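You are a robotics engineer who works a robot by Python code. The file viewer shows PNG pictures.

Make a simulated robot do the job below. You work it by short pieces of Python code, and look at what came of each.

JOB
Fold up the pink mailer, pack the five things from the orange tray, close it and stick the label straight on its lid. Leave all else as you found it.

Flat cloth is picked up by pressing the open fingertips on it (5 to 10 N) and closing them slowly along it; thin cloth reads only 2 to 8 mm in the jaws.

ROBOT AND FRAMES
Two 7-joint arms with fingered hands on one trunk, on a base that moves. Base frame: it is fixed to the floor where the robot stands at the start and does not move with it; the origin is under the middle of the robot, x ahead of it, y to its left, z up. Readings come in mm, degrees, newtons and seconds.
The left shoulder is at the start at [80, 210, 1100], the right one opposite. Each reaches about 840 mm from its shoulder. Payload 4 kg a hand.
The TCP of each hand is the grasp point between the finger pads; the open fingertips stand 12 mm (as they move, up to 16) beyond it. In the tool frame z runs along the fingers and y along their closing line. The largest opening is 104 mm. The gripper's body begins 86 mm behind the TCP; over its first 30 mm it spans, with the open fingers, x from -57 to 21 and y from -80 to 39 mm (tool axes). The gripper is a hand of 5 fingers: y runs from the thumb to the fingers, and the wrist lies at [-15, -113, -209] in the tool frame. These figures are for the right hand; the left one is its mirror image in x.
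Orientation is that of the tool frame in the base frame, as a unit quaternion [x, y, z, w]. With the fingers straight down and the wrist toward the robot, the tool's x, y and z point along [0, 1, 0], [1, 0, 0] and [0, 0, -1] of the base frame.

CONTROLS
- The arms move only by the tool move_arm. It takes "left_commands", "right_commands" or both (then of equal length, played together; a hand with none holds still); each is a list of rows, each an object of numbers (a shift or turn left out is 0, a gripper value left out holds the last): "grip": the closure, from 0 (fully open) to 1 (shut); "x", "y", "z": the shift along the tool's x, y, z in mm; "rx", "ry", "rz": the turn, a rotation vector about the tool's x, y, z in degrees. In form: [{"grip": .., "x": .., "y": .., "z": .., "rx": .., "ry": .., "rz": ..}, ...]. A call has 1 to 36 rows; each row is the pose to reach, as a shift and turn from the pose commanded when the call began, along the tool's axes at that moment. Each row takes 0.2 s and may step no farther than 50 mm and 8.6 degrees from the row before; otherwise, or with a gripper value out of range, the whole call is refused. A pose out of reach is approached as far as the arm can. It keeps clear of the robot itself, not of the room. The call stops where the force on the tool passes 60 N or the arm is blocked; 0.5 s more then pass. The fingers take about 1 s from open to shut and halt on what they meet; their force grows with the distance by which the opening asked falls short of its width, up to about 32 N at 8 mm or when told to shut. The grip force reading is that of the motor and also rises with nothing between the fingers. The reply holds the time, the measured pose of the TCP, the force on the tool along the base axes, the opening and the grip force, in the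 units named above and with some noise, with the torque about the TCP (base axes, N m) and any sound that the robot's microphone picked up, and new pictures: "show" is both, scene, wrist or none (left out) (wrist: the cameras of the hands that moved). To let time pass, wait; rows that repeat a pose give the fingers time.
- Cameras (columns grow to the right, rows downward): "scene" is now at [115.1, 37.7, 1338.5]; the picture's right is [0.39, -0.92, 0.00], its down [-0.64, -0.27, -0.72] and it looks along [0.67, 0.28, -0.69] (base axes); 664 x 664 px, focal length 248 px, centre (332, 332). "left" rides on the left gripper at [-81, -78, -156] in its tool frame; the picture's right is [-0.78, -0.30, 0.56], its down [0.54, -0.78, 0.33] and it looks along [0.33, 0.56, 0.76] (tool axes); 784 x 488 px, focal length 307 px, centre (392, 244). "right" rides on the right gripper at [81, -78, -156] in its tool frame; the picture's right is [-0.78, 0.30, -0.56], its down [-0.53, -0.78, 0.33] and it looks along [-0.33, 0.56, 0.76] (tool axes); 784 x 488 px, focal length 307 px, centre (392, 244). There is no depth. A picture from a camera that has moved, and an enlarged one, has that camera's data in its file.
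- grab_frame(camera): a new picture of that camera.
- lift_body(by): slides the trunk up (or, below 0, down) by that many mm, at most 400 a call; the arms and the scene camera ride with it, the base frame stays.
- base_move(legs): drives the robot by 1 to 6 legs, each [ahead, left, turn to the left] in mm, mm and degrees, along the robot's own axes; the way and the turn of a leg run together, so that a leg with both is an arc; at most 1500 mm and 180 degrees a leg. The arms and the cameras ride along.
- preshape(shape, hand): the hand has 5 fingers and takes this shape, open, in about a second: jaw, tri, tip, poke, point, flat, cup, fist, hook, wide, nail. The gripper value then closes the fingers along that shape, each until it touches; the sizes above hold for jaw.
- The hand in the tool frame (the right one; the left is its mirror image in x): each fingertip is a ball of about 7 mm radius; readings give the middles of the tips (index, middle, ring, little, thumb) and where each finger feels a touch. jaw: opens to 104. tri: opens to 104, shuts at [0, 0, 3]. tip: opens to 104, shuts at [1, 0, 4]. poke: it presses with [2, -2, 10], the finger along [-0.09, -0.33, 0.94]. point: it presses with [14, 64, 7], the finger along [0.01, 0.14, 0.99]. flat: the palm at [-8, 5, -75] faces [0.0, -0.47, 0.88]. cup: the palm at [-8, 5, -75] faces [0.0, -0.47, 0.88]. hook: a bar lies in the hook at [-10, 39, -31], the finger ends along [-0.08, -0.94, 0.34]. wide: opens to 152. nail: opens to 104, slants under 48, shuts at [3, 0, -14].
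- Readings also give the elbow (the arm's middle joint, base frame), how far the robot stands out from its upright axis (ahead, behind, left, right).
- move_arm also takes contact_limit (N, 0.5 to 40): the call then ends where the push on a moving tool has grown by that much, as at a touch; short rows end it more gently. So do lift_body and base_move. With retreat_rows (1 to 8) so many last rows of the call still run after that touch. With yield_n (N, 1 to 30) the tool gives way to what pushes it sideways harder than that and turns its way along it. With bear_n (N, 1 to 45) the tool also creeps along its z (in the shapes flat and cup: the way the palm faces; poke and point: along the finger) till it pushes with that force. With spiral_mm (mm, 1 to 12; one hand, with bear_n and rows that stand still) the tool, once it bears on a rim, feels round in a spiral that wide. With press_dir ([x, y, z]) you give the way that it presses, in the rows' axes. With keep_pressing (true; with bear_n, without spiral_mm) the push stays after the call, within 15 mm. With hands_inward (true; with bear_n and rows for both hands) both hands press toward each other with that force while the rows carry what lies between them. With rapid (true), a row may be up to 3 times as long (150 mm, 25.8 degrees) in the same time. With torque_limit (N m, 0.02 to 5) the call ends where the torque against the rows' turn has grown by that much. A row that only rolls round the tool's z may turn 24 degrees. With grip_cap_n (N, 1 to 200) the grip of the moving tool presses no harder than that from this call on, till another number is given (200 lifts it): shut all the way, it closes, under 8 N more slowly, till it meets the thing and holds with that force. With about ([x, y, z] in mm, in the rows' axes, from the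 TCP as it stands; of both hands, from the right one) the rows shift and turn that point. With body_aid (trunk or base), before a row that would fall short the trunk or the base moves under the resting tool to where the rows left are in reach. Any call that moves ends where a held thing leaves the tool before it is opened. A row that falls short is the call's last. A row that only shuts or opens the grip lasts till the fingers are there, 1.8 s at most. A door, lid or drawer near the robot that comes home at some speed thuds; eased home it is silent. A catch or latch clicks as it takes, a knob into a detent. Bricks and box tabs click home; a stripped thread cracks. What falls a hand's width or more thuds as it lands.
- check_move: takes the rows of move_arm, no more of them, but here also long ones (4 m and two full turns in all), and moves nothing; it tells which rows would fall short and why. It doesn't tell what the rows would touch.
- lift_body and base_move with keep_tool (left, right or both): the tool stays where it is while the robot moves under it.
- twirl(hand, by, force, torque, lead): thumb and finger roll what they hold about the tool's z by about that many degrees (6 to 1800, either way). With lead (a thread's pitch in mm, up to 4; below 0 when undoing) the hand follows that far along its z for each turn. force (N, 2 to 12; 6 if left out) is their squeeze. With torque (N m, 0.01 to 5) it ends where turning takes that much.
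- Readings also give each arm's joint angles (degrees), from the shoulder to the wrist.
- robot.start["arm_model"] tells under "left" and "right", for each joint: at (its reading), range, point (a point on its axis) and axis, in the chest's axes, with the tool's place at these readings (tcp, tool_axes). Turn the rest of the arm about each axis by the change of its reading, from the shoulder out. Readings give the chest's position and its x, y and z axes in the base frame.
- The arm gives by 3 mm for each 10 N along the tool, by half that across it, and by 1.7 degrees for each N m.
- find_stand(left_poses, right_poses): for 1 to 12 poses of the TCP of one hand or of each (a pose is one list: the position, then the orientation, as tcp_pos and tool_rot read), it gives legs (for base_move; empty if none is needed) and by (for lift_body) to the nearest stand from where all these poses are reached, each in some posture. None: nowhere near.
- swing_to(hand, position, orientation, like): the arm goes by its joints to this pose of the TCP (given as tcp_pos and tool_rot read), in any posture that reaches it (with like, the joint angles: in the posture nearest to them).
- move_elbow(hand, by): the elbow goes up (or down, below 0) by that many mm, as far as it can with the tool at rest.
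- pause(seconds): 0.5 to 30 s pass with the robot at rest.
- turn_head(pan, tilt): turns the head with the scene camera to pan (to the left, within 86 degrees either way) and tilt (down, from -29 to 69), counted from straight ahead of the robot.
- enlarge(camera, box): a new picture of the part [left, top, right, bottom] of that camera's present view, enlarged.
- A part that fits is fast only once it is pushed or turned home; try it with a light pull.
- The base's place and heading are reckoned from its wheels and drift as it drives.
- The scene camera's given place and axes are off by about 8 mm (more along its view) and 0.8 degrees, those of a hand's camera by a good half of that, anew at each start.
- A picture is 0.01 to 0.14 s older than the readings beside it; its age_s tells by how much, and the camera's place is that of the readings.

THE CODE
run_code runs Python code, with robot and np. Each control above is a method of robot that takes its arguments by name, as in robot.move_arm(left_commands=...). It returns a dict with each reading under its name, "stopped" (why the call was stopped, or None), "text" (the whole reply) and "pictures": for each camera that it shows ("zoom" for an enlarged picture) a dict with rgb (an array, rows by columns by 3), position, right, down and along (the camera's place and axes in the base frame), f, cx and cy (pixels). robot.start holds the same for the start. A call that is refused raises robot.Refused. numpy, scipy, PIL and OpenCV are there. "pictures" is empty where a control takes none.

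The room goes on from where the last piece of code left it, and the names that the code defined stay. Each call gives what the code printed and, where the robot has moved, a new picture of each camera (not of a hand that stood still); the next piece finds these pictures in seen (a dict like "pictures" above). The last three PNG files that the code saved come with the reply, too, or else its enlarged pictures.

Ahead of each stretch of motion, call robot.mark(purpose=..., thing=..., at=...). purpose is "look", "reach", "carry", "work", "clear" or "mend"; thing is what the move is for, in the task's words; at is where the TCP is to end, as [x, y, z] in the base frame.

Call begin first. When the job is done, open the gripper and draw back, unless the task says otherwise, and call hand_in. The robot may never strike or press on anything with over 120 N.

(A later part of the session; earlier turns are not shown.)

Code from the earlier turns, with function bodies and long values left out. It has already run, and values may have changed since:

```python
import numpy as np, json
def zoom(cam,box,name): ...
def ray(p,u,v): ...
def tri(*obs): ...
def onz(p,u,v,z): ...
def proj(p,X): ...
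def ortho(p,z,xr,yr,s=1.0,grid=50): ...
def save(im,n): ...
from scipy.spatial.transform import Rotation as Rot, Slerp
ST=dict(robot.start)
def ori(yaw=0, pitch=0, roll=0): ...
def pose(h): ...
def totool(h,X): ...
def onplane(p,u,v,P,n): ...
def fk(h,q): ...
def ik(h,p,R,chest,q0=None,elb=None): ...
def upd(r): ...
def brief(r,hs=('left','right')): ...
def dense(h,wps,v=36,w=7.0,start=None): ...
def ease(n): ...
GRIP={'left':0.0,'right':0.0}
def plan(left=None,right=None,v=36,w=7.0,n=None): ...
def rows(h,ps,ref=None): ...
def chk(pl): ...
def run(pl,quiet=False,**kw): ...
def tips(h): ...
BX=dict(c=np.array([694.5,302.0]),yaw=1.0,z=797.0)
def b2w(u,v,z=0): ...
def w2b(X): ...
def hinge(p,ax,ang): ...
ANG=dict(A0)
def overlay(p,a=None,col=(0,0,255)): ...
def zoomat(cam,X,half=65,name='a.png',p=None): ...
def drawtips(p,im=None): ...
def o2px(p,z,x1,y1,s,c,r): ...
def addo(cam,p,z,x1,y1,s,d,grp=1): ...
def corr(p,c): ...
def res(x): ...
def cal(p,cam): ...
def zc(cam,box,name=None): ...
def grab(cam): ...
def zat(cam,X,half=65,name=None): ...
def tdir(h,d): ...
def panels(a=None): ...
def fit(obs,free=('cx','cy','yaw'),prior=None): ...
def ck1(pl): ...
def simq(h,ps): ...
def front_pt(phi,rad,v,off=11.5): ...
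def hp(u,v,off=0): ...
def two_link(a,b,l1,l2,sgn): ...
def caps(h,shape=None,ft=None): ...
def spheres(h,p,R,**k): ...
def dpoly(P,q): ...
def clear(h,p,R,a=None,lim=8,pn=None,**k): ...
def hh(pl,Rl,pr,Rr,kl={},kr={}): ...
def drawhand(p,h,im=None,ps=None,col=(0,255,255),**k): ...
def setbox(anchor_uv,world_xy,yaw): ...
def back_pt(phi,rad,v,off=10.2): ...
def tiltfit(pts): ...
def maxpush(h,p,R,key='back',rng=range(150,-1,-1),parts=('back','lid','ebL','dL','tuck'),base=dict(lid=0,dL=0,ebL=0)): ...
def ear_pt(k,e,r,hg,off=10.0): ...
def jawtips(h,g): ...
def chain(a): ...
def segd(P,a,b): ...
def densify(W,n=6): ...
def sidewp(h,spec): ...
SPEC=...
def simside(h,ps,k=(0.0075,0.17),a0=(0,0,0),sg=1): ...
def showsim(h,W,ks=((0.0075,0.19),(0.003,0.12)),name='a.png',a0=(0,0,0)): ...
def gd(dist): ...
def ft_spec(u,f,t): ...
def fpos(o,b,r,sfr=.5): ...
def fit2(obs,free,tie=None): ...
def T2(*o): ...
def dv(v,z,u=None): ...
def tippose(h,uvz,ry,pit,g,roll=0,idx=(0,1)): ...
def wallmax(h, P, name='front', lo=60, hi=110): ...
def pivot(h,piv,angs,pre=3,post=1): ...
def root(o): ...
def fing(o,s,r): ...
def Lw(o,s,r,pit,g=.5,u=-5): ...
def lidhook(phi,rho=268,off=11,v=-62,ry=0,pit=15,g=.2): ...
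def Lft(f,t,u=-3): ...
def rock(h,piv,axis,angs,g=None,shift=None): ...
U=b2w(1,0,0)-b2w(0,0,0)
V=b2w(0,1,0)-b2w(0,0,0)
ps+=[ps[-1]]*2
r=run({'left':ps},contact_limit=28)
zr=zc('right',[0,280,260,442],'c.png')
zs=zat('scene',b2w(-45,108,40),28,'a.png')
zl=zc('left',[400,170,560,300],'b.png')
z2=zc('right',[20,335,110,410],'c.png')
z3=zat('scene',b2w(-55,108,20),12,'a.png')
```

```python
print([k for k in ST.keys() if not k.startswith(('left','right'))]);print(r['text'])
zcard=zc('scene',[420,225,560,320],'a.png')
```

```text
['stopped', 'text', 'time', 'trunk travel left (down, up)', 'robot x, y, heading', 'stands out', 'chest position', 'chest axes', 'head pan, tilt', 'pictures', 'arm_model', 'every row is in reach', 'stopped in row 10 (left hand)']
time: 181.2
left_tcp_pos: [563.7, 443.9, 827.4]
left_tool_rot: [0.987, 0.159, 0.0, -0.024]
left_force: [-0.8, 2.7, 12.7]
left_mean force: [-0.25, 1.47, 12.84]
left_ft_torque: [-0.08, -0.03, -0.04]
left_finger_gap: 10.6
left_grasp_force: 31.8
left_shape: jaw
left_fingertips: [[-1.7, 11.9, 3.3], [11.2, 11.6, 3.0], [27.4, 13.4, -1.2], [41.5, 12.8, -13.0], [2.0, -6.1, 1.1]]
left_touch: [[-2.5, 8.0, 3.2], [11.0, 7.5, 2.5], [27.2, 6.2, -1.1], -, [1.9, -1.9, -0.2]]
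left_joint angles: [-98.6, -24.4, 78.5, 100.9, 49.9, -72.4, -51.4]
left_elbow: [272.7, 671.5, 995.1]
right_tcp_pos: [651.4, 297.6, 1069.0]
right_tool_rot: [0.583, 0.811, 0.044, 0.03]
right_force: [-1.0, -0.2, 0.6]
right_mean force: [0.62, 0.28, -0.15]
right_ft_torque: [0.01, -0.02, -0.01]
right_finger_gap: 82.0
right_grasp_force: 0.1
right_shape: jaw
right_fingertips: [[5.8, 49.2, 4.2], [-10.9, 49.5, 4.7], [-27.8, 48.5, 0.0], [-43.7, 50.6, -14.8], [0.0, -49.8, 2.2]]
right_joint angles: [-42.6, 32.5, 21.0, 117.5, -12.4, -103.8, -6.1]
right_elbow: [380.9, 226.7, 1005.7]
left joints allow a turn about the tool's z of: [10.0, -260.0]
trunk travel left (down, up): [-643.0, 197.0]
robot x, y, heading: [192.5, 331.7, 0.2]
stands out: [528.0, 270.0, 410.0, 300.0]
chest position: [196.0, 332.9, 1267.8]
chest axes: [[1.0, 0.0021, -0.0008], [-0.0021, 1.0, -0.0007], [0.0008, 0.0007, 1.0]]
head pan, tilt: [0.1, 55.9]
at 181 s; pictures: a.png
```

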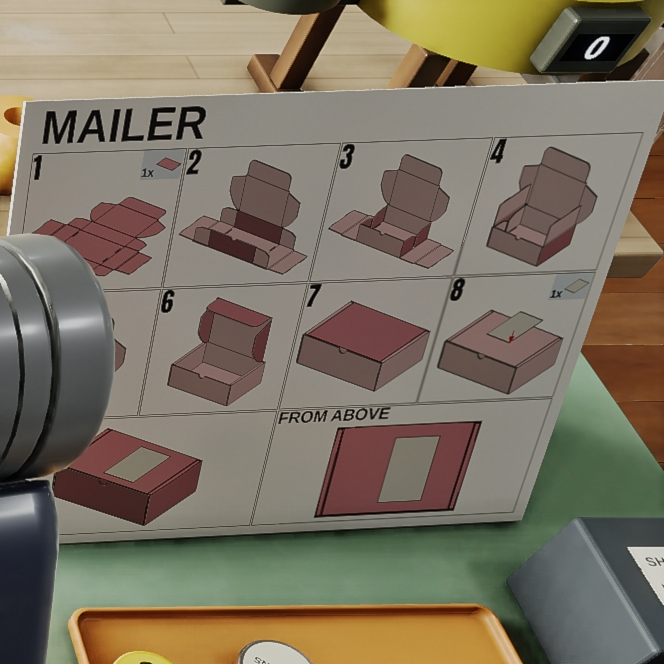

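```python
def snd(r): print([l for l in r['text'].split('\n') if not l.startswith(('left','right','chest','trunk','stands','head','robot x'))])
p,R=pose('left')
robot.mark(purpose='work',thing='left inner wall of the pink mailer',at=p.round().tolist())
r=run({'left':[(p,R,1.0)]*4},grip_cap_n=5);snd(r)
print([w2b(t).round(1) for t in tips('left')],r.get('left_touch'))
z2=zc('right',[20,335,110,410],'c.png');z3=zat('scene',b2w(-55,108,20),12,'a.png')
```

```text
t 182.5 stopped: None
left [565.5, 445.2, 823.2] [0.987, 0.16, -0.002, -0.027] F [1.6, 0.1, 4.4] gap 13.6 gf 6.3 q [-99.0, -24.3, 78.6, 100.5, 49.5, -72.4, -51.1]
  >> left_touch: [[-5.4, 6.9, 2.7], [11.2, 6.5, 3.0], -, -, [0.3, -2.3, 1.0]]
  >> heard: click, click
['time: 182.5', 'heard: click, click']
[array([ -8.3, 101.9,  16.2]), array([  9.4, 100.9,  15.8]), array([25.8, 98.4, 18.4]), array([41.3, 99. , 31.3]), array([ -1.7, 123.3,  18.4])] [[-5.4, 6.9, 2.7], [11.2, 6.5, 3.0], None, None, [0.3, -2.3, 1.0]]
at 182 s; pictures: scene, left, c.png, a.png
```

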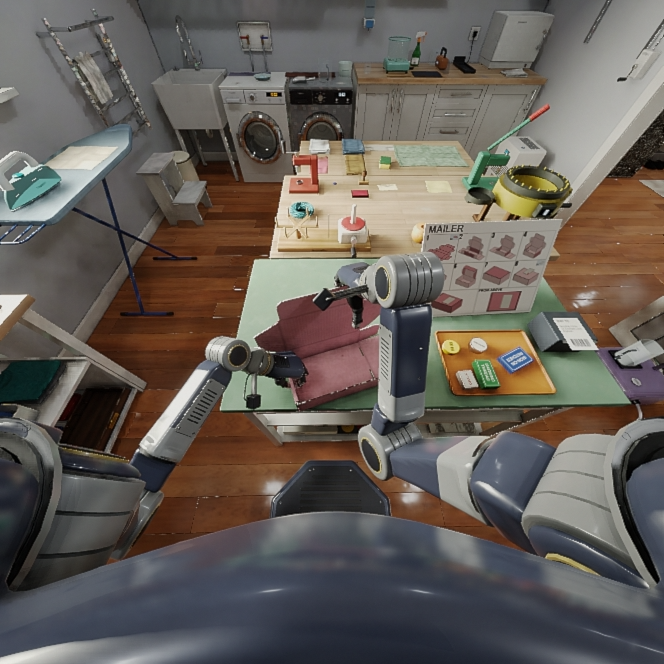

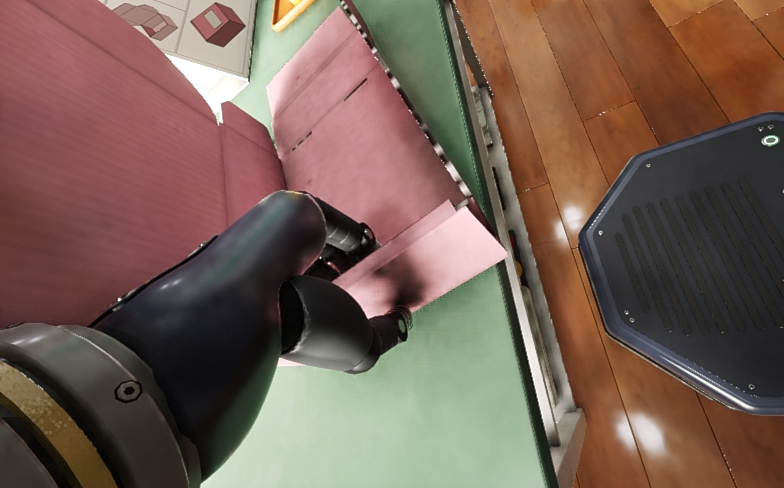

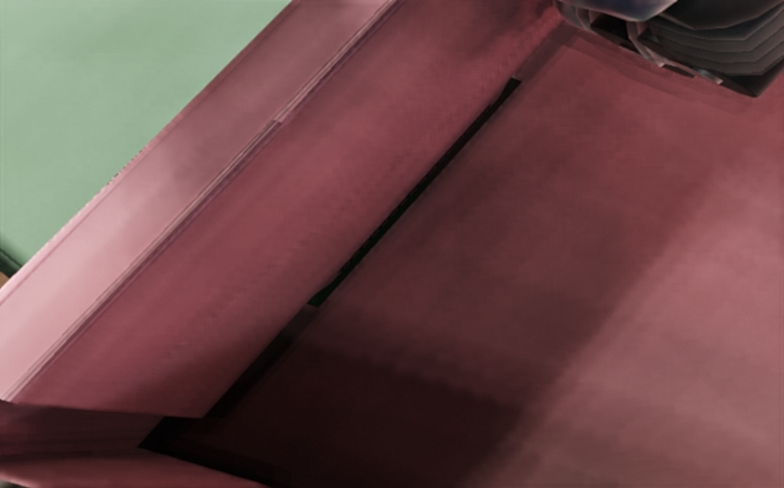

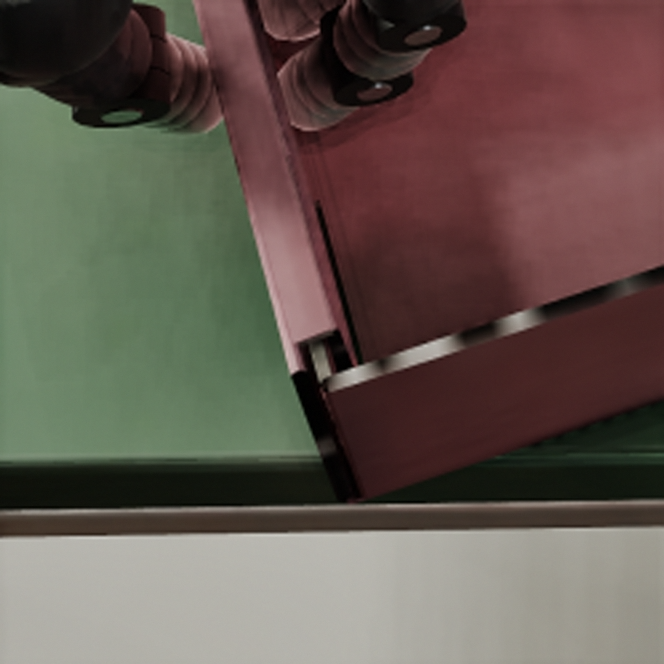

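```python
ANG.update(oL=90,sL=90,iL=90,efL=90,ebL=90,front=88,back=88)
zs=zat('scene',b2w(0,0,40),90,'a.png');Lp=grab('left');zl=zc('left',[200,0,540,270],'b.png');Rp=grab('right')
print(SPEC)
print(pose('left')[0],ST['left_joint angles'])
```

```text
[((-64, 288, -15), 54, 0, 72), ((-54, 260, -14), 54, 0, 72), ((-52, 240, 9), 53, 0, 74), ((-48, 209, 33), 51, 0.1, 78), ((-45, 179, 56), 48, 0.3, 83), ((-35, 151, 74), 48, 0.5, 88), ((-25, 131, 88), 52, 0.55), ((-15, 113, 101), 55, 0.55), ((-8, 92, 108), 53, 0.5), ((-5, 72, 101), 40, 0.41), ((-5, 61, 83), 27, 0.39), ((-5, 63, 58), 12, 0.49), ((-5, 79, 41), 0, 0.65), ((-5, 103, 33), 0, 0.9)]
[565.5 445.2 823.2] [-99.0, -24.3, 78.6, 100.5, 49.5, -72.4, -51.1]
at 182 s; pictures: a.png, b.png
```

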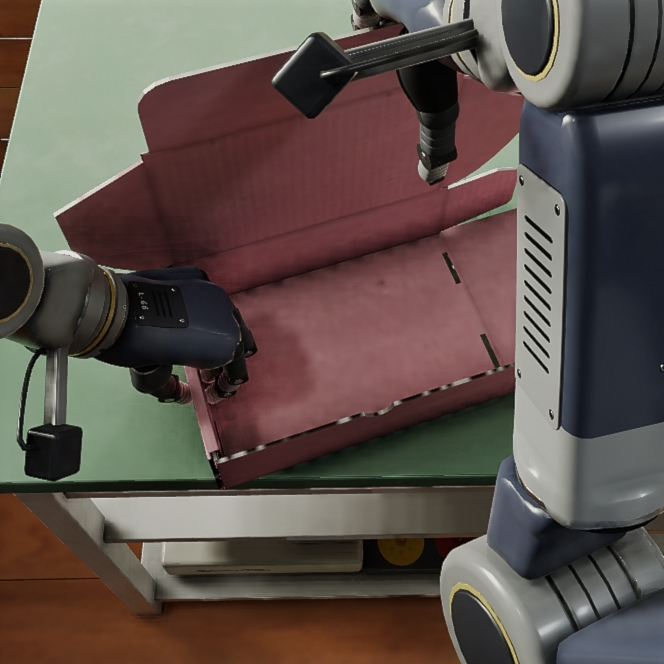

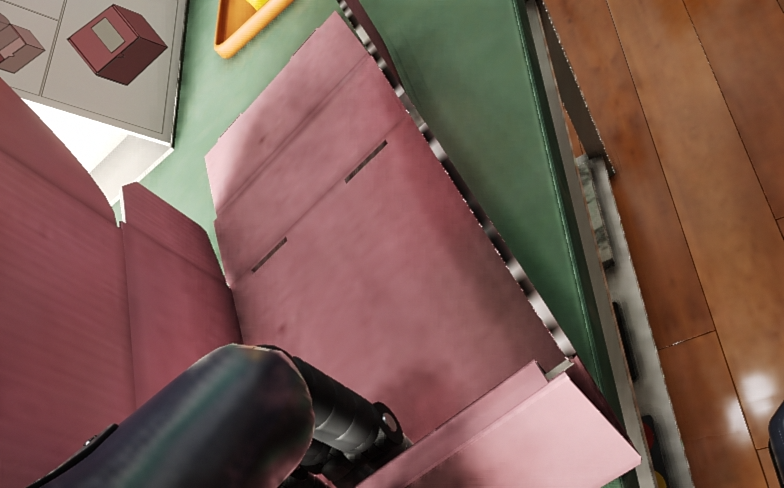

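```python
obs=[(zs,'front',2,218,460),(zs,'base',1,441,232),(zs,'back',3,446,189),(zs,'dL',4,56,214),(zs,'lid',2,141,154),(zs,'base',3,221,487),(zl,'iR',2,206,157),(zl,'iR',3,335,12),(zl,'back',3,121,222),(zl,'base',1,232,289),(zl,'front',2,570,358),(zl,'ebR',2,136,182)]
fit(obs,free=('cx','cy','yaw','front','back','lid','ebR','dL'))
save(overlay(zs),'a.png');save(overlay(zl),'b.png')
def boxT(c,yaw):
    T=np.eye(4);T[:3,:3]=Rot.from_euler('z',yaw,degrees=True).as_matrix();T[:3,3]=[c[0],c[1],BX['z']];return T
def carry(P,c,yaw,dz=0):
    T=boxT(c,yaw)@np.linalg.inv(boxT(BX['c'],BX['yaw']));return (T[:3,:3]@P[0]+T[:3,3]+[0,0,dz],T[:3,:3]@P[1],None)
for cy in(322,290):
  for yaw in(-25,):
    W=[carry(pose('left'),(608,cy),yaw)]
    pl=plan(left=W,v=20,w=5);pl={'left':[(a[0],a[1],None) for a in pl['left']]}
    print(cy,W[0][0].round(),simq('left',pl['left'])[-1],ck1(pl))
```

```text
{'cx': 610.4, 'cy': 333.6, 'yaw': 19.1, 'front': 88.2, 'back': 91.2, 'lid': 0.3, 'ebR': -7.4, 'dL': 6.6} res [1.7 2.4 3.4 1.8 0.3 2.7 1.4 2.2 1.8 1.  0.6 1.3]
322 [653. 433. 823.] [-107.  -49.   90.   76.   84.  -76.  -86.] every row is in reach
290 [653. 401. 823.] [-107.  -48.   90.   78.   83.  -74.  -82.] every row is in reach
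at 182 s; pictures: scene, a.png, b.png
```

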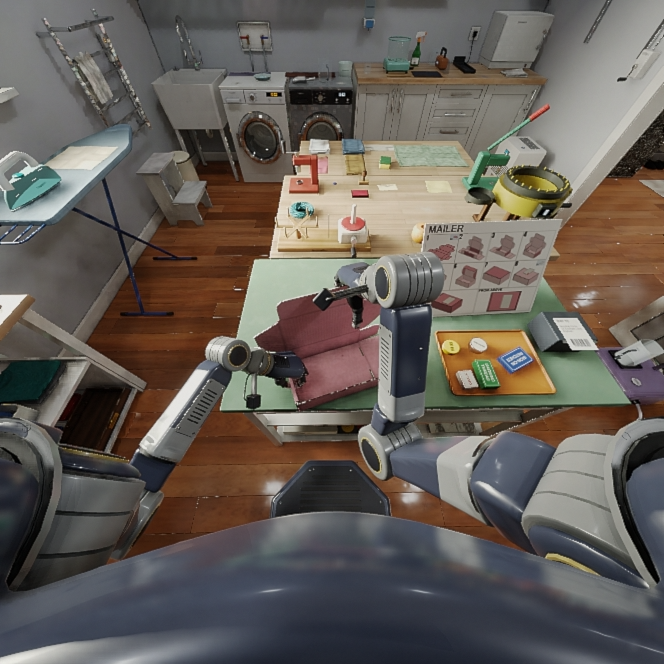

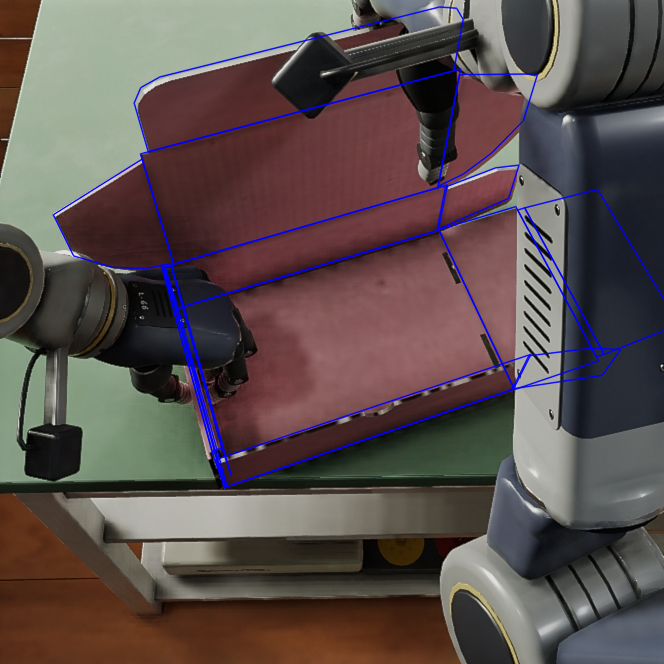

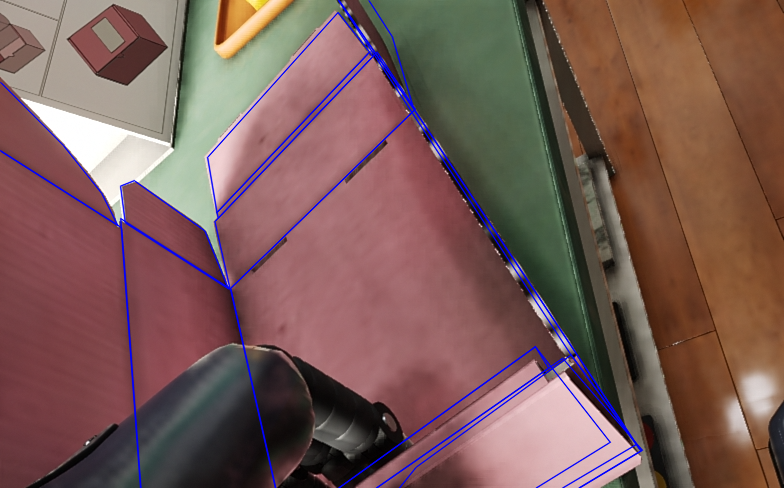

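```python
import copy
BX0=copy.deepcopy(BX);ANG0=dict(ANG)
print([x.round() for x in fk('left',np.array([-107,-49,90,76,84,-76,-86.]))[2]+np.array(ST['chest position'])])
def earpose(k,e,ry,roll,g,pit=0,r=58,hg=33,off=10,idx=0,h='right'):
    R_=ori(BX['yaw']+ry,pit,roll);t=jawtips(h,g)[idx];return (ear_pt(k,e,r,hg,off)-R_@t,R_,g)
BX['c']=np.array([608.,322]);BX['yaw']=-25;ANG.update(back=88,lid=-2,front=87)
HL=tippose('left',(5,15,7.2),-80,0,.5)
print(w2b(HL[0]).round(),ik('left',HL[0],HL[1],np.array(ST['chest position']),[-107,-49,90,76,84,-76,-86.]))
for e in(-8,20,50,80,110,135,155):
    ry=np.interp(e,[-8,155],[30,14]);ro=np.interp(e,[-8,155],[20,-6])
    P=earpose('ebR',e,ry,ro,.55)
    print(e,w2b(P[0]).round(),clear('right',P[0],P[1],{'ebR':min(e,150)},lim=6,ft=jawtips('right',.55)),hh(HL[0],HL[1],P[0],P[1],kl=dict(ft=jawtips('left',.5)),kr=dict(ft=jawtips('right',.55))))
ANG['ebR']=85
for e in(-10,20,50,80,110,135,155):
    P=earpose('efR',e,28,0,.2)
    print(e,w2b(P[0]).round(),clear('right',P[0],P[1],{'efR':min(e,150)},lim=6,ft=jawtips('right',.2)),hh(HL[0],HL[1],P[0],P[1],kl=dict(ft=jawtips('left',.5)),kr=dict(ft=jawtips('right',.2))))
BX.update(copy.deepcopy(BX0));ANG.update(ANG0)
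```

```text
[array([ 275.,  541., 1339.]), array([ 275.,  541., 1269.]), array([ 295.,  606., 1210.]), array([ 323.,  764., 1073.]), array([ 417.,  738., 1070.]), array([ 617.,  716., 1038.]), array([621., 677., 980.])]
[-3. 47. 12.] (array([-107.,  -11.,   90.,   93.,   49.,  -80.,  -88.]), 93.3)
-8 [  75. -195.   33.] [('ebR', 't0', 1)] ('f2', 't0', 174)
20 [  46. -195.   35.] [('ebR', 't0', 1)] ('f2', 't0', 168)
50 [  17. -181.   36.] [('ebR', 't0', 1), ('ebR', 'f0', 6)] ('f1', 'f0', 150)
80 [  -2. -154.   37.] [('ebR', 'f0', -1), ('ebR', 't0', 1)] ('f1', 'f0', 122)
110 [  -5. -122.   38.] [('ebR', 'f0', -7), ('ebR', 't0', -5)] ('f1', 'f0', 91)
135 [  4. -97.  38.] [('ebR', 'f0', -10), ('ebR', 't0', -9), ('ebR', 'f1', -2)] ('f2', 'f0', 69)
155 [ 18. -82.  38.] [('back', 'f2', 2), ('back', 't2', 4), ('lid', 'f2', 4), ('ebR', 'f2', -10), ('ebR', 'f1', -10), ('ebR', 't2', -9)] ('f2', 'f0', 57)
-10 [-140. -201.   34.] [('efR', 't1', -8), ('efR', 'f1', -8), ('efR', 'f0', -4)] ('f0', 'f0', 184)
20 [-109. -203.   36.] [('efR', 'f0', -4), ('efR', 'f1', -4), ('efR', 't1', -3)] ('f0', 'f0', 174)
50 [ -82. -190.   38.] [('efR', 'f0', -3), ('efR', 't0', -1), ('efR', 'f1', 5)] ('f0', 'f0', 154)
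80 [ -64. -165.   38.] [('efR', 'f0', -2), ('efR', 't0', 0)] ('f0', 'f0', 126)
110 [ -62. -135.   39.] [('efR', 'f0', 0), ('efR', 't0', 1), ('ebR', 'f2', 1), ('ebR', 't2', 2)] ('f0', 'f0', 96)
135 [ -72. -112.   38.] [('efR', 't0', 1), ('efR', 'f0', 1)] ('f0', 'f0', 75)
155 [-86. -97.  37.] [('efR', 't0', -4), ('efR', 'f0', -3)] ('f0', 'f0', 68)
at 182 s; pictures: none, as the robot has not moved
```

```python
CH=np.array(ST['chest position'])
PT=carry(pose('left'),(608,322),-25)
turn=[(a[0],a[1],None) for a in plan(left=[PT],v=20,w=5)['left']]
BX['c']=np.array([608.,322]);BX['yaw']=-25;ANG.update(back=88,lid=-2,front=87)
HL=tippose('left',(5,15,7.2),-80,0,.5)
print(ik('left',HL[0],HL[1],CH,[-28.6,20.9,25.5,75.2,28.8,-96.8,-92.5]),ik('left',PT[0],PT[1],CH,[-28.6,20.9,25.5,75.2,28.8,-96.8,-92.5]))
rest=[(PT[0]+[0,0,80],PT[1],.5),tippose('left',(5,15,80),-80,0,.5),HL]
print(ck1({'left':turn+rest}))
BX.update(copy.deepcopy(BX0));ANG.update(ANG0)
P0=earpose('ebR',-8,30,20,.55,off=16)
print(w2b(pose('right')[0]).round(),w2b(P0[0]).round(),P0[0].round(),clear('right',P0[0],P0[1],lim=15,ft=jawtips('right',.55)))
for dz in(30,60,90,120,160): print(dz,clear('right',P0[0]+[0,0,dz]-V*dz*.1,P0[1],lim=12,ft=jawtips('right',.55)))
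```

```text
(array([-26.,  25.,  24.,  70.,  27., -99., -97.]), 0.0) (array([ -14.,   32.,   20.,   62.,   21., -108., -113.]), 0.0)
every row is in reach
[ 27. -47. 266.] [  79. -194.   34.] [749. 176. 838.] [('ebR', 't0', 8), ('ebR', 't1', 14)]
30 [('ebR', 't0', 8)]
60 []
90 []
120 []
160 []
at 182 s; pictures: scene
```

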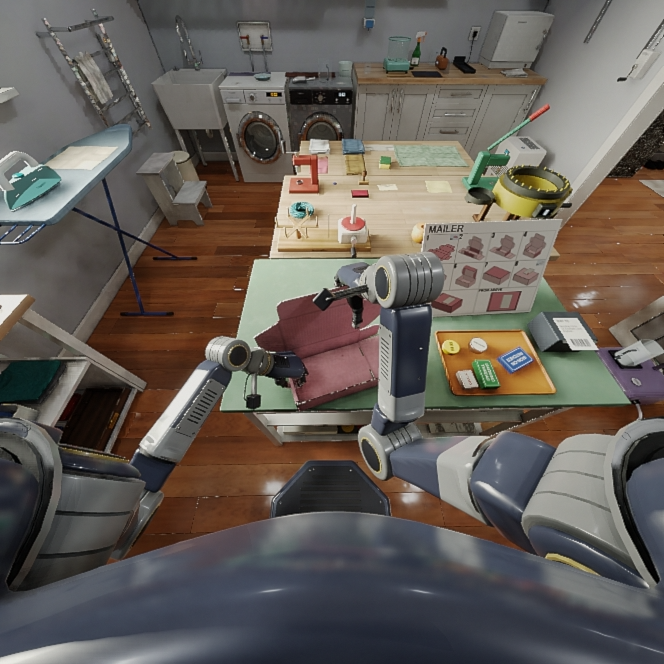

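```python
p0,R0_=pose('right')
P0=earpose('ebR',-7,30,20,.55,off=15)
Rm=ori(BX['yaw']+10,3,6)
W=[(p0+U*16-V*45+[0,0,6],R0_,.2),(b2w(50,-185,262),Rm,.25),(b2w(72,-222,190),ori(BX['yaw']+22,1,14),.4),(P0[0]+[0,0,62]-V*10+U*3,P0[1],.55),P0]
pl=plan(right=W,v=38)
print(len(pl['right']),ck1(pl))
for a in pl['right']: print(w2b(a[0]).round(),clear('right',a[0],a[1],{'back':88,'lid':-2},lim=12,ft=jawtips('right',a[2])),clear('right',a[0],a[1],lim=8,ft=jawtips('right',a[2])),hh(*pose('left'),a[0],a[1],kr=dict(ft=jawtips('right',a[2]))))
```

```text
12 every row is in reach
[ 33. -59. 269.] [('tuck', 'f2', 0), ('tuck', 't2', 1), ('tuck', 't1', 4)] [('tuck', 'f1', -1), ('tuck', 't1', 0), ('tuck', 'f0', 1)] ('palm', 't4', 192)
[ 42. -86. 272.] [('tuck', 't1', -4), ('tuck', 't0', -4), ('tuck', 'f0', -2)] [] ('palm', 't4', 214)
[  46. -125.  271.] [('tuck', 't0', 2), ('tuck', 'f0', 10)] [] ('palm', 't4', 246)
[  47. -165.  266.] [] [] ('palm', 't0', 276)
[  53. -192.  257.] [] [] ('palm', 't0', 292)
[  66. -214.  225.] [] [] ('palm', 't0', 295)
[  72. -222.  186.] [] [] ('palm', 't0', 289)
[  75. -217.  150.] [] [] ('palm', 't0', 276)
[  79. -208.  112.] [] [] ('palm', 't0', 264)
[  80. -201.   75.] [('ebR', 't0', 10)] [] ('f2', 't0', 259)
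[  78. -196.   47.] [('ebR', 't0', 5), ('ebR', 't1', 11)] [('ebR', 't0', 7)] ('f2', 't0', 254)
[  77. -194.   34.] [('ebR', 't0', 4), ('ebR', 't1', 11)] [('ebR', 't0', 6)] ('f2', 't0', 252)
at 182 s; pictures: scene
```

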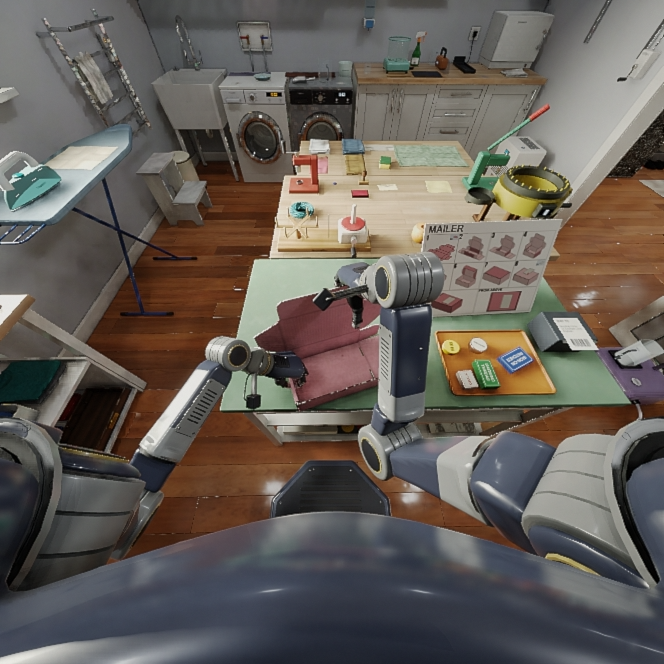

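```python
ANG.update(back=86,lid=-1)
P0=earpose('ebR',-7,30,20,.55,off=15)
W=[(p0+U*22-V*45+[0,0,6],R0_,.2),(b2w(60,-185,262),Rm,.25),(b2w(80,-224,190),ori(BX['yaw']+22,1,14),.4),(P0[0]+[0,0,62]-V*10+U*4,P0[1],.55),P0]
pl=plan(right=W,v=38)
robot.mark(purpose='reach',thing='right back ear of the pink mailer',at=P0[0].round().tolist())
r=run(pl);snd(r)
zs=zat('scene',b2w(0,-40,40),90);save(np.hstack([zs['rgb'],drawtips(zs,overlay(zs))]),'a.png');Rp=grab('right');save(drawtips(Rp,overlay(Rp)),'b.png')
```

```text
t 185.6 stopped: None
right [748.3, 173.4, 835.3] [0.344, 0.923, 0.061, -0.163] F [0.5, -0.4, -0.2] gap 46.9 gf 0.0 q [-4.8, 41.5, 35.9, 49.4, 18.3, -89.9, -65.9]
  >> left_touch: [[-6.1, 7.0, 4.0], [10.9, 7.1, 3.2], -, [43.0, 5.1, -12.4], [0.1, -2.1, 1.8]]
['time: 185.6']
at 186 s; pictures: scene, right, a.png, b.png
```

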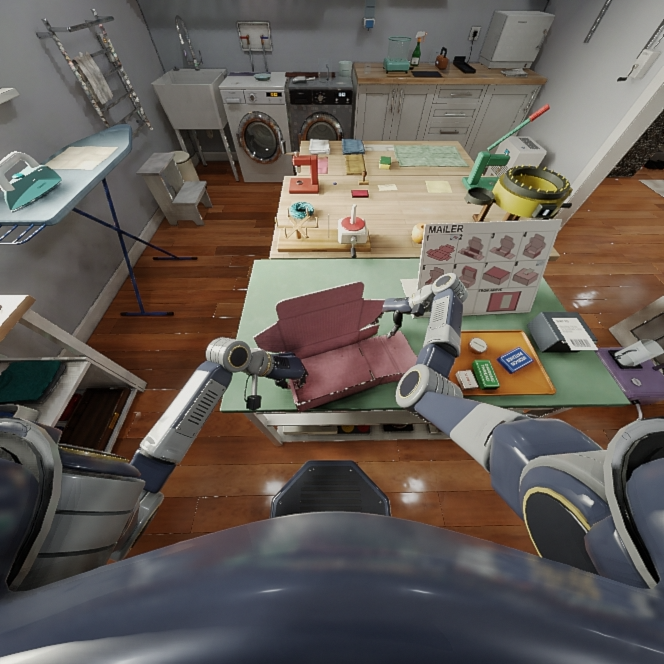

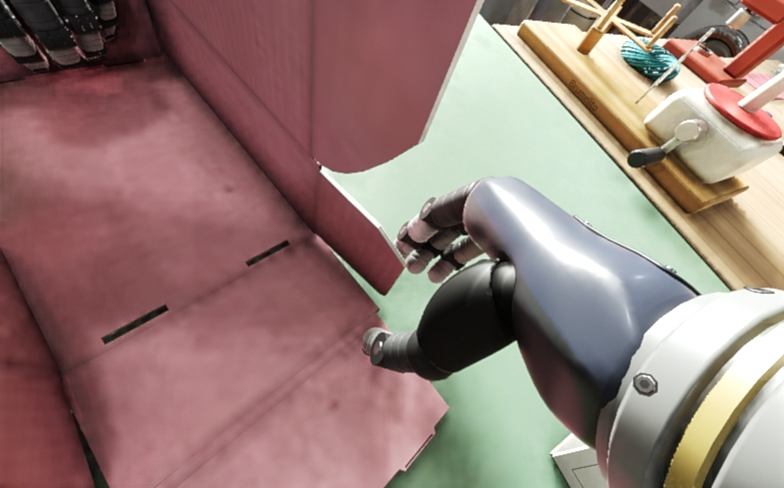

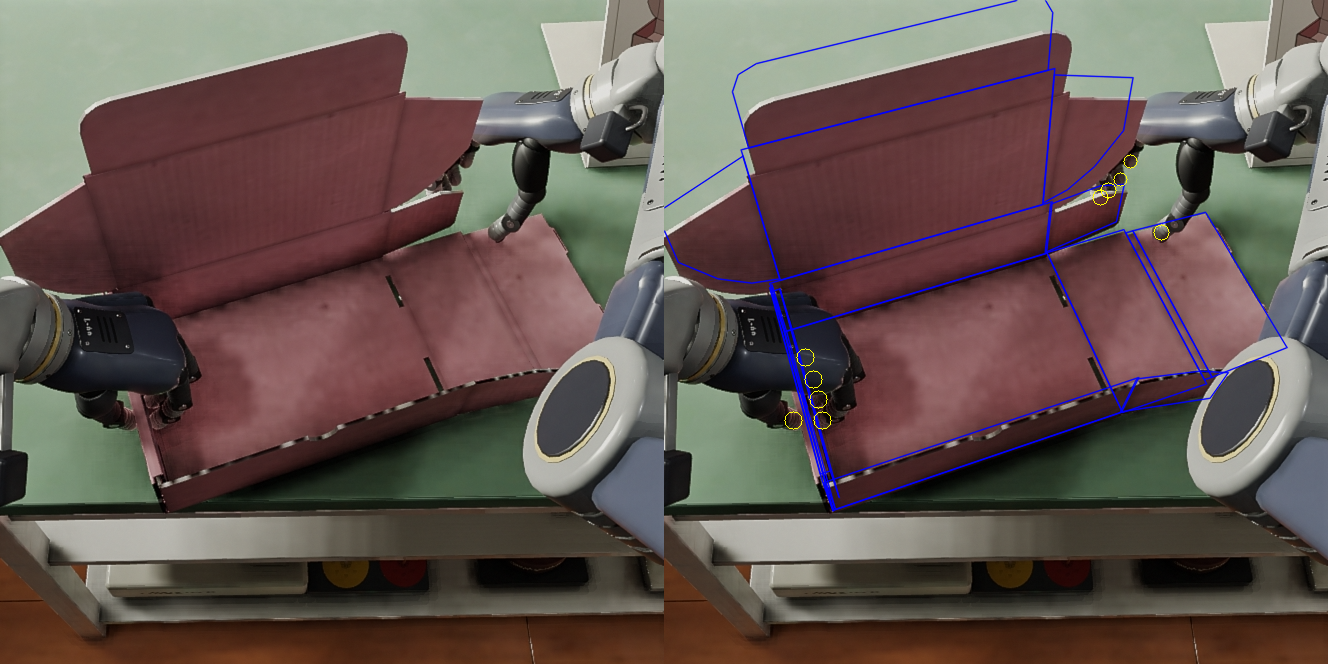

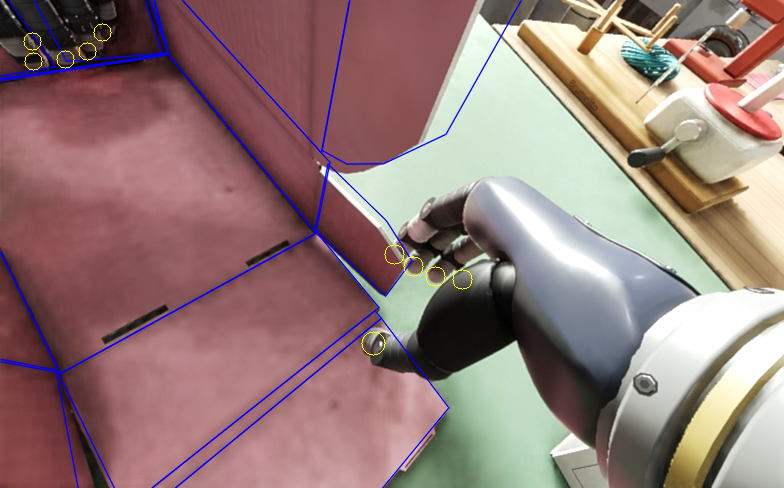

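```python
obs=[(zs,'front',2,163,484),(zs,'base',1,383,257),(zs,'back',3,390,210),(zs,'dL',4,1,238),(zs,'lid',2,84,174),(zs,'lid',3,405,93),(zs,'base',3,167,511),(zs,'iR',2,541,214),(Rp,'iR',2,449,407),(Rp,'ebR',1,386,294),(Rp,'base',1,316,233),(Rp,'base',0,62,374),(Rp,'back',3,320,167),(zs,'ebR',2,461,193)]
fit(obs,free=('cx','cy','yaw','front','back','lid','ebR','dL'))
print(ST['right_elbow'])
PL=pose('left');PL=(PL[0]+[0,0,1.5],PL[1]);PR=earpose('ebR',ANG['ebR'],30,20,.55,off=9)
c0=BX['c'].copy();y0=BX['yaw'];cT=np.array([608.,322]);yT=-25
N=11;ts=ease(N)
pl={'left':[(pose('left')[0]+[0,0,1],PL[1],1.0)],'right':[(PR[0],PR[1],None)]}
for t in ts:
    c=c0+(cT-c0)*t;y=y0+(yT-y0)*t
    a=carry(PL,c,y);pl['left'].append((a[0],a[1],1.0));pl['right'].append(carry(PR,c,y))
print(ck1(pl),simq('right',pl['right'])[-1],(fk('right',simq('right',pl['right'])[-1])[2]+CH)[3].round())
```

```text
{'cx': 610.2, 'cy': 333.9, 'yaw': 19.0, 'front': 87.2, 'back': 91.9, 'lid': -1.2, 'ebR': -7.8, 'dL': 7.8} res [2.2 3.2 1.4 2.2 1.3 1.4 1.1 1.3 0.7 0.9 0.1 1.3 0.8 4.1]
[460.4, 149.4, 1033.9]
every row is in reach [-27. -13.  44. 105.  39. -67. -19.] [197.  97. 979.]
at 186 s; pictures: scene
```

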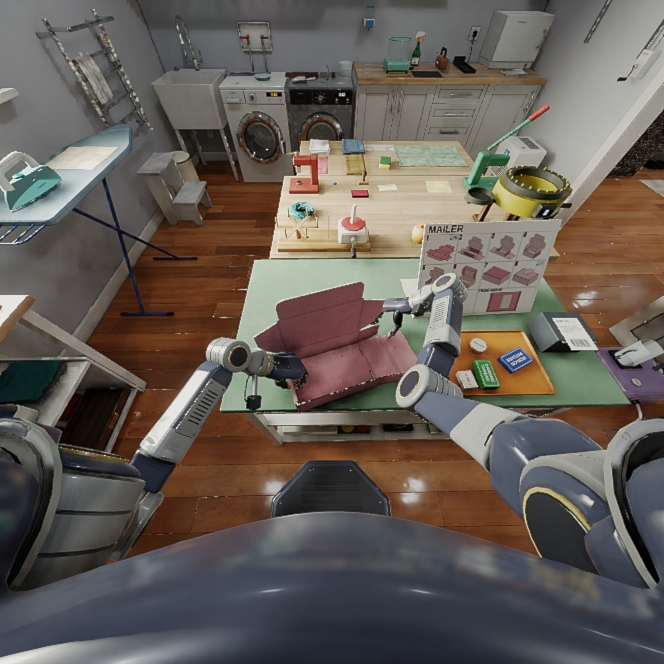

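```python
robot.mark(purpose='carry',thing='pink mailer',at=pl['left'][-1][0].round().tolist())
r=run(pl,grip_cap_n=12);snd(r)
BX['c']=cT.copy();BX['yaw']=yT
zs=zat('scene',b2w(0,-50,40),100);save(np.hstack([zs['rgb'],drawtips(zs,overlay(zs))]),'a.png');Rp=grab('right');save(drawtips(Rp,overlay(Rp)),'b.png');Lp=grab('left');save(drawtips(Lp,overlay(Lp)),'c.png')
print(r['left_elbow'],r['right_elbow'])
```

```text
t 192.0 stopped: None
left [651.5, 434.4, 824.2] [0.975, -0.22, 0.006, -0.028] F [-1.0, 0.0, 0.3] gap 11.7 gf 12.2 q [8.2, 31.5, -19.3, 63.5, 42.7, -101.9, -102.0]
right [591.2, 116.9, 836.4] [0.663, 0.727, 0.116, -0.131] F [-0.1, -0.2, -0.3] gap 47.0 gf 0.1 q [-25.9, -12.1, 44.2, 104.9, 39.6, -68.2, -19.7]
  >> left_touch: [[-7.3, 6.9, 3.5], [10.9, 7.0, 3.2], -, [42.5, 5.1, -12.5], [0.1, -3.3, 1.3]]
['time: 192.0']
[412.7, 571.4, 1005.0] [199.8, 99.2, 977.2]
at 192 s; pictures: scene, right, left, a.png, b.png, c.png
```

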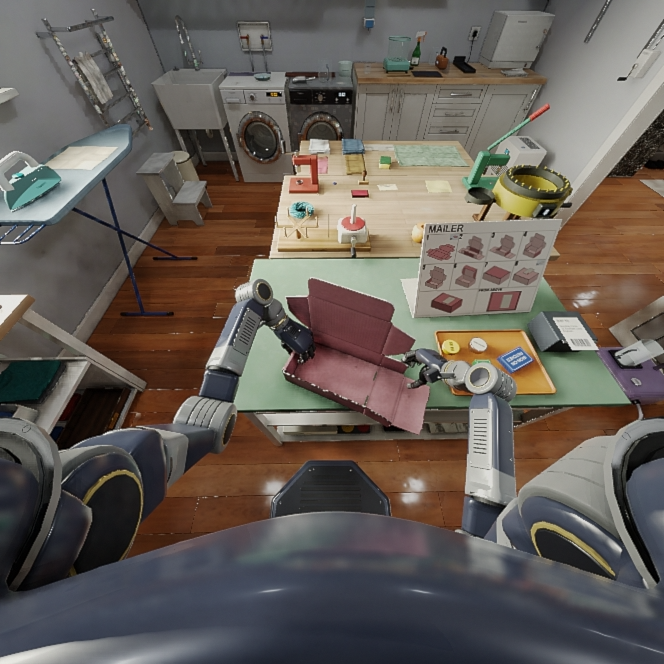

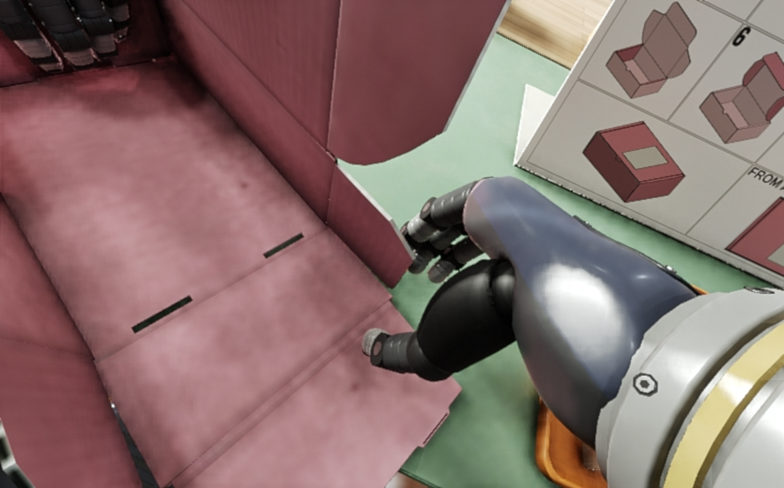

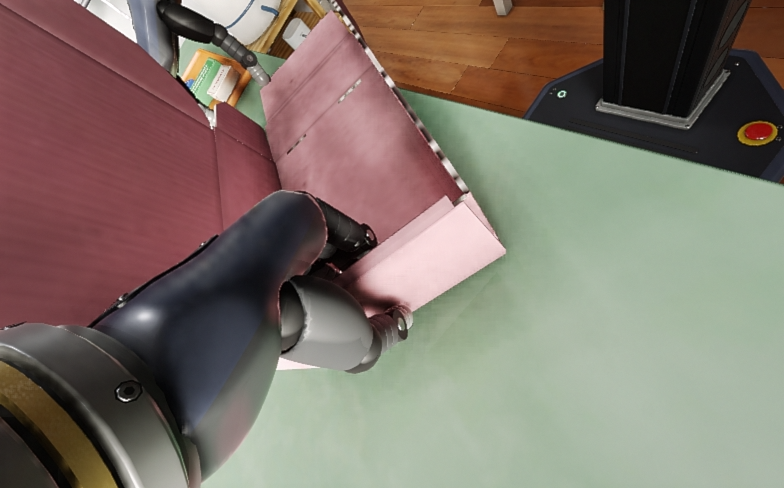

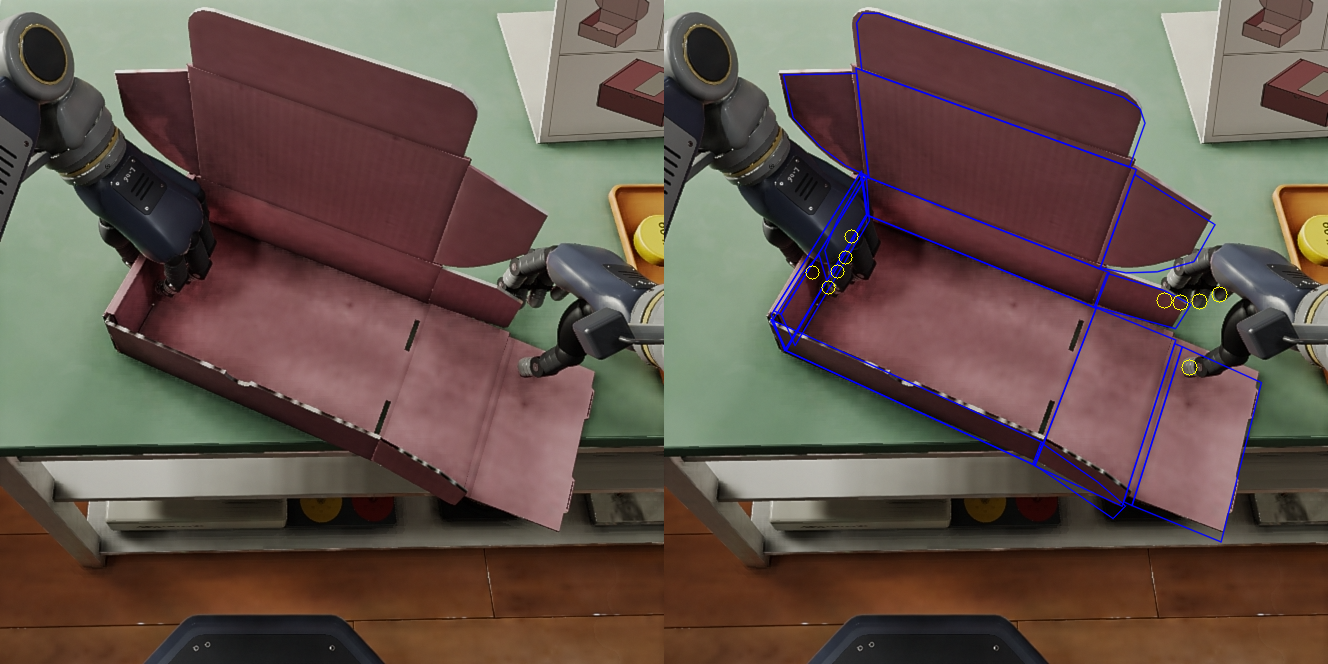

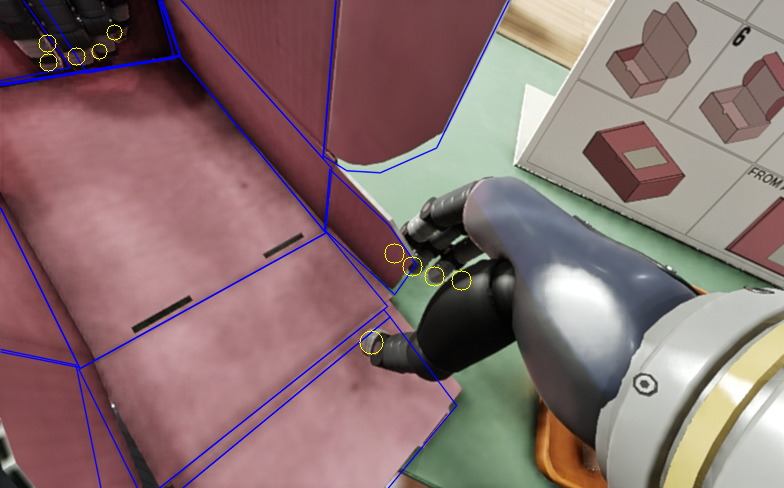

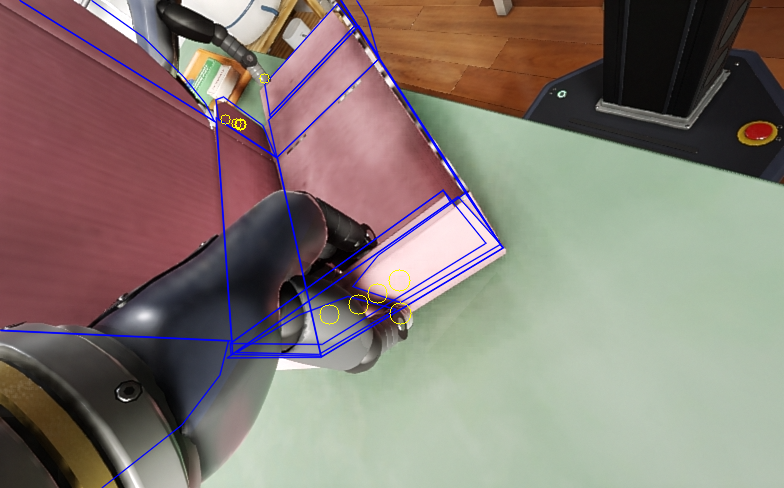

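```python
obs=[(zs,'front',2,108,315),(zs,'base',1,430,301),(zs,'back',3,441,265),(zs,'dL',4,117,71),(zs,'lid',2,188,66),(zs,'lid',3,470,159),(zs,'dR',4,547,215),(zs,'iR',2,594,371),(zs,'iR',3,559,530),(zs,'front',3,379,436),(zs,'efR',2,466,494),(Rp,'iR',2,462,391),(Rp,'ebR',1,393,289),(Rp,'base',1,327,225),(Rp,'base',0,96,362),(Rp,'back',3,337,162)]
fit(obs,free=('cx','cy','yaw','front','back','lid','ebR','efR','dL','dR'))
p0,R0_=pose('left');GRIP['left']=1.0
HL=tippose('left',(3,8,9),-82,0,.5)
W=[(p0+[0,0,45],R0_,.5),(p0+[0,0,78]-V*0+ (b2w(0,-8,0)-b2w(0,0,0)),R0_,.5),tippose('left',(2,30,98),-84,0,.5),tippose('left',(3,9,65),-82,0,.5),HL]
GRIP['left']=.6
pl=plan(left=W,v=32);pl['left']=[(p0,R0_,.6)]+pl['left']
print(len(pl['left']),ck1(pl))
for a in pl['left']: print(w2b(a[0]).round(),round(a[2],2),clear('left',a[0],a[1],lim=8,ft=jawtips('left',a[2])))
```

```text
{'cx': 612.1, 'cy': 322.8, 'yaw': -23.7, 'front': 87.8, 'back': 92.0, 'lid': -1.6, 'ebR': -3.4, 'efR': -8.9, 'dL': 5.6, 'dR': 1.2} res [2.2 0.2 1.5 0.4 1.  0.9 0.5 1.  0.2 2.3 0.7 1.  0.3 1.7 1.8 1.6]
10 every row is in reach
[ -9. 118.  21.] 0.6 [('base', 't0', 6), ('base', 't1', 6), ('oL', 'thenar', 8), ('sL', 'thenar', 8)]
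[ -9. 118.  32.] 0.58 []
[ -9. 118.  55.] 0.52 []
[ -9. 115.  89.] 0.5 []
[ -7.  97. 101.] 0.5 []
[ -4.  63. 102.] 0.5 []
[-4. 43. 78.] 0.5 []
[-4. 41. 49.] 0.5 []
[-4. 40. 25.] 0.5 []
[-4. 40. 14.] 0.5 [('base', 't4', 0), ('base', 't0', 0), ('base', 't1', 1), ('table', 't4', 4), ('table', 't0', 5), ('table', 't1', 5)]
at 192 s; pictures: scene
```

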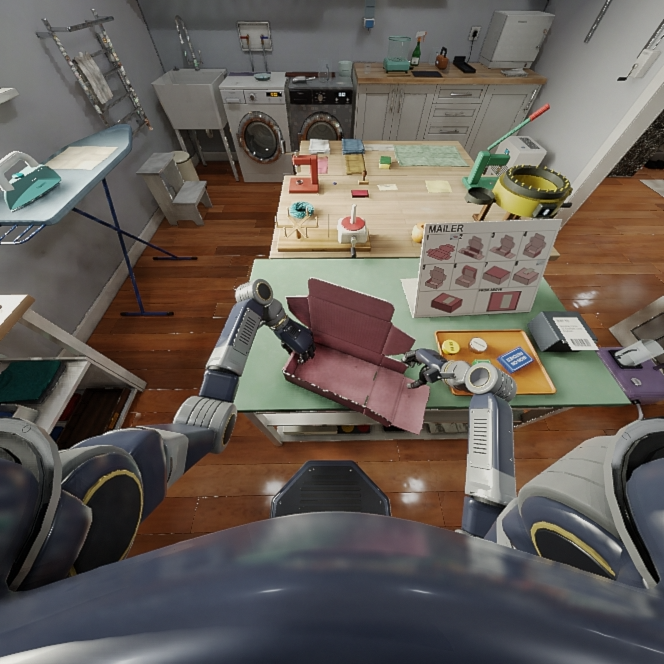

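```python
robot.mark(purpose='reach',thing='base of the pink mailer',at=HL[0].round().tolist())
r=run(pl,grip_cap_n=26);snd(r)
p,R=pose('left')
robot.mark(purpose='work',thing='base of the pink mailer',at=(p-[0,0,2]).round().tolist())
r=run({'left':[(p,R,None)]*4},bear_n=22,keep_pressing=True);snd(r)
zs=zat('scene',b2w(0,-50,40),100);save(np.hstack([zs['rgb'],drawtips(zs,overlay(zs))]),'a.png');zr=zc('right',[0,0,200,124],'b.png')
```

```text
t 195.4 stopped: None
left [623.2, 362.1, 815.6] [0.99, -0.138, -0.001, -0.004] F [0.1, 0.1, 0.4] gap 51.4 gf 0.1 q [2.0, 24.5, -19.6, 70.5, 44.7, -92.7, -87.3]
  >> left_touch: [-, [8.1, 32.1, 11.9], -, -, -]
['time: 195.4']
t 196.6 stopped: None
left [623.3, 361.0, 814.1] [0.99, -0.14, 0.002, 0.002] F [-2.5, 1.5, 22.9] gap 51.9 gf 0.1 q [2.1, 24.8, -19.4, 69.5, 45.4, -92.3, -88.4]
  >> left_touch: [[-9.9, 34.4, 11.8], [7.6, 32.4, 11.6], -, -, [-3.9, -38.9, 10.9]]
  >> right_touch: [[8.3, 25.9, 5.2], -, -, -, -]
['time: 196.6']
at 197 s; pictures: scene, left, a.png, b.png
```

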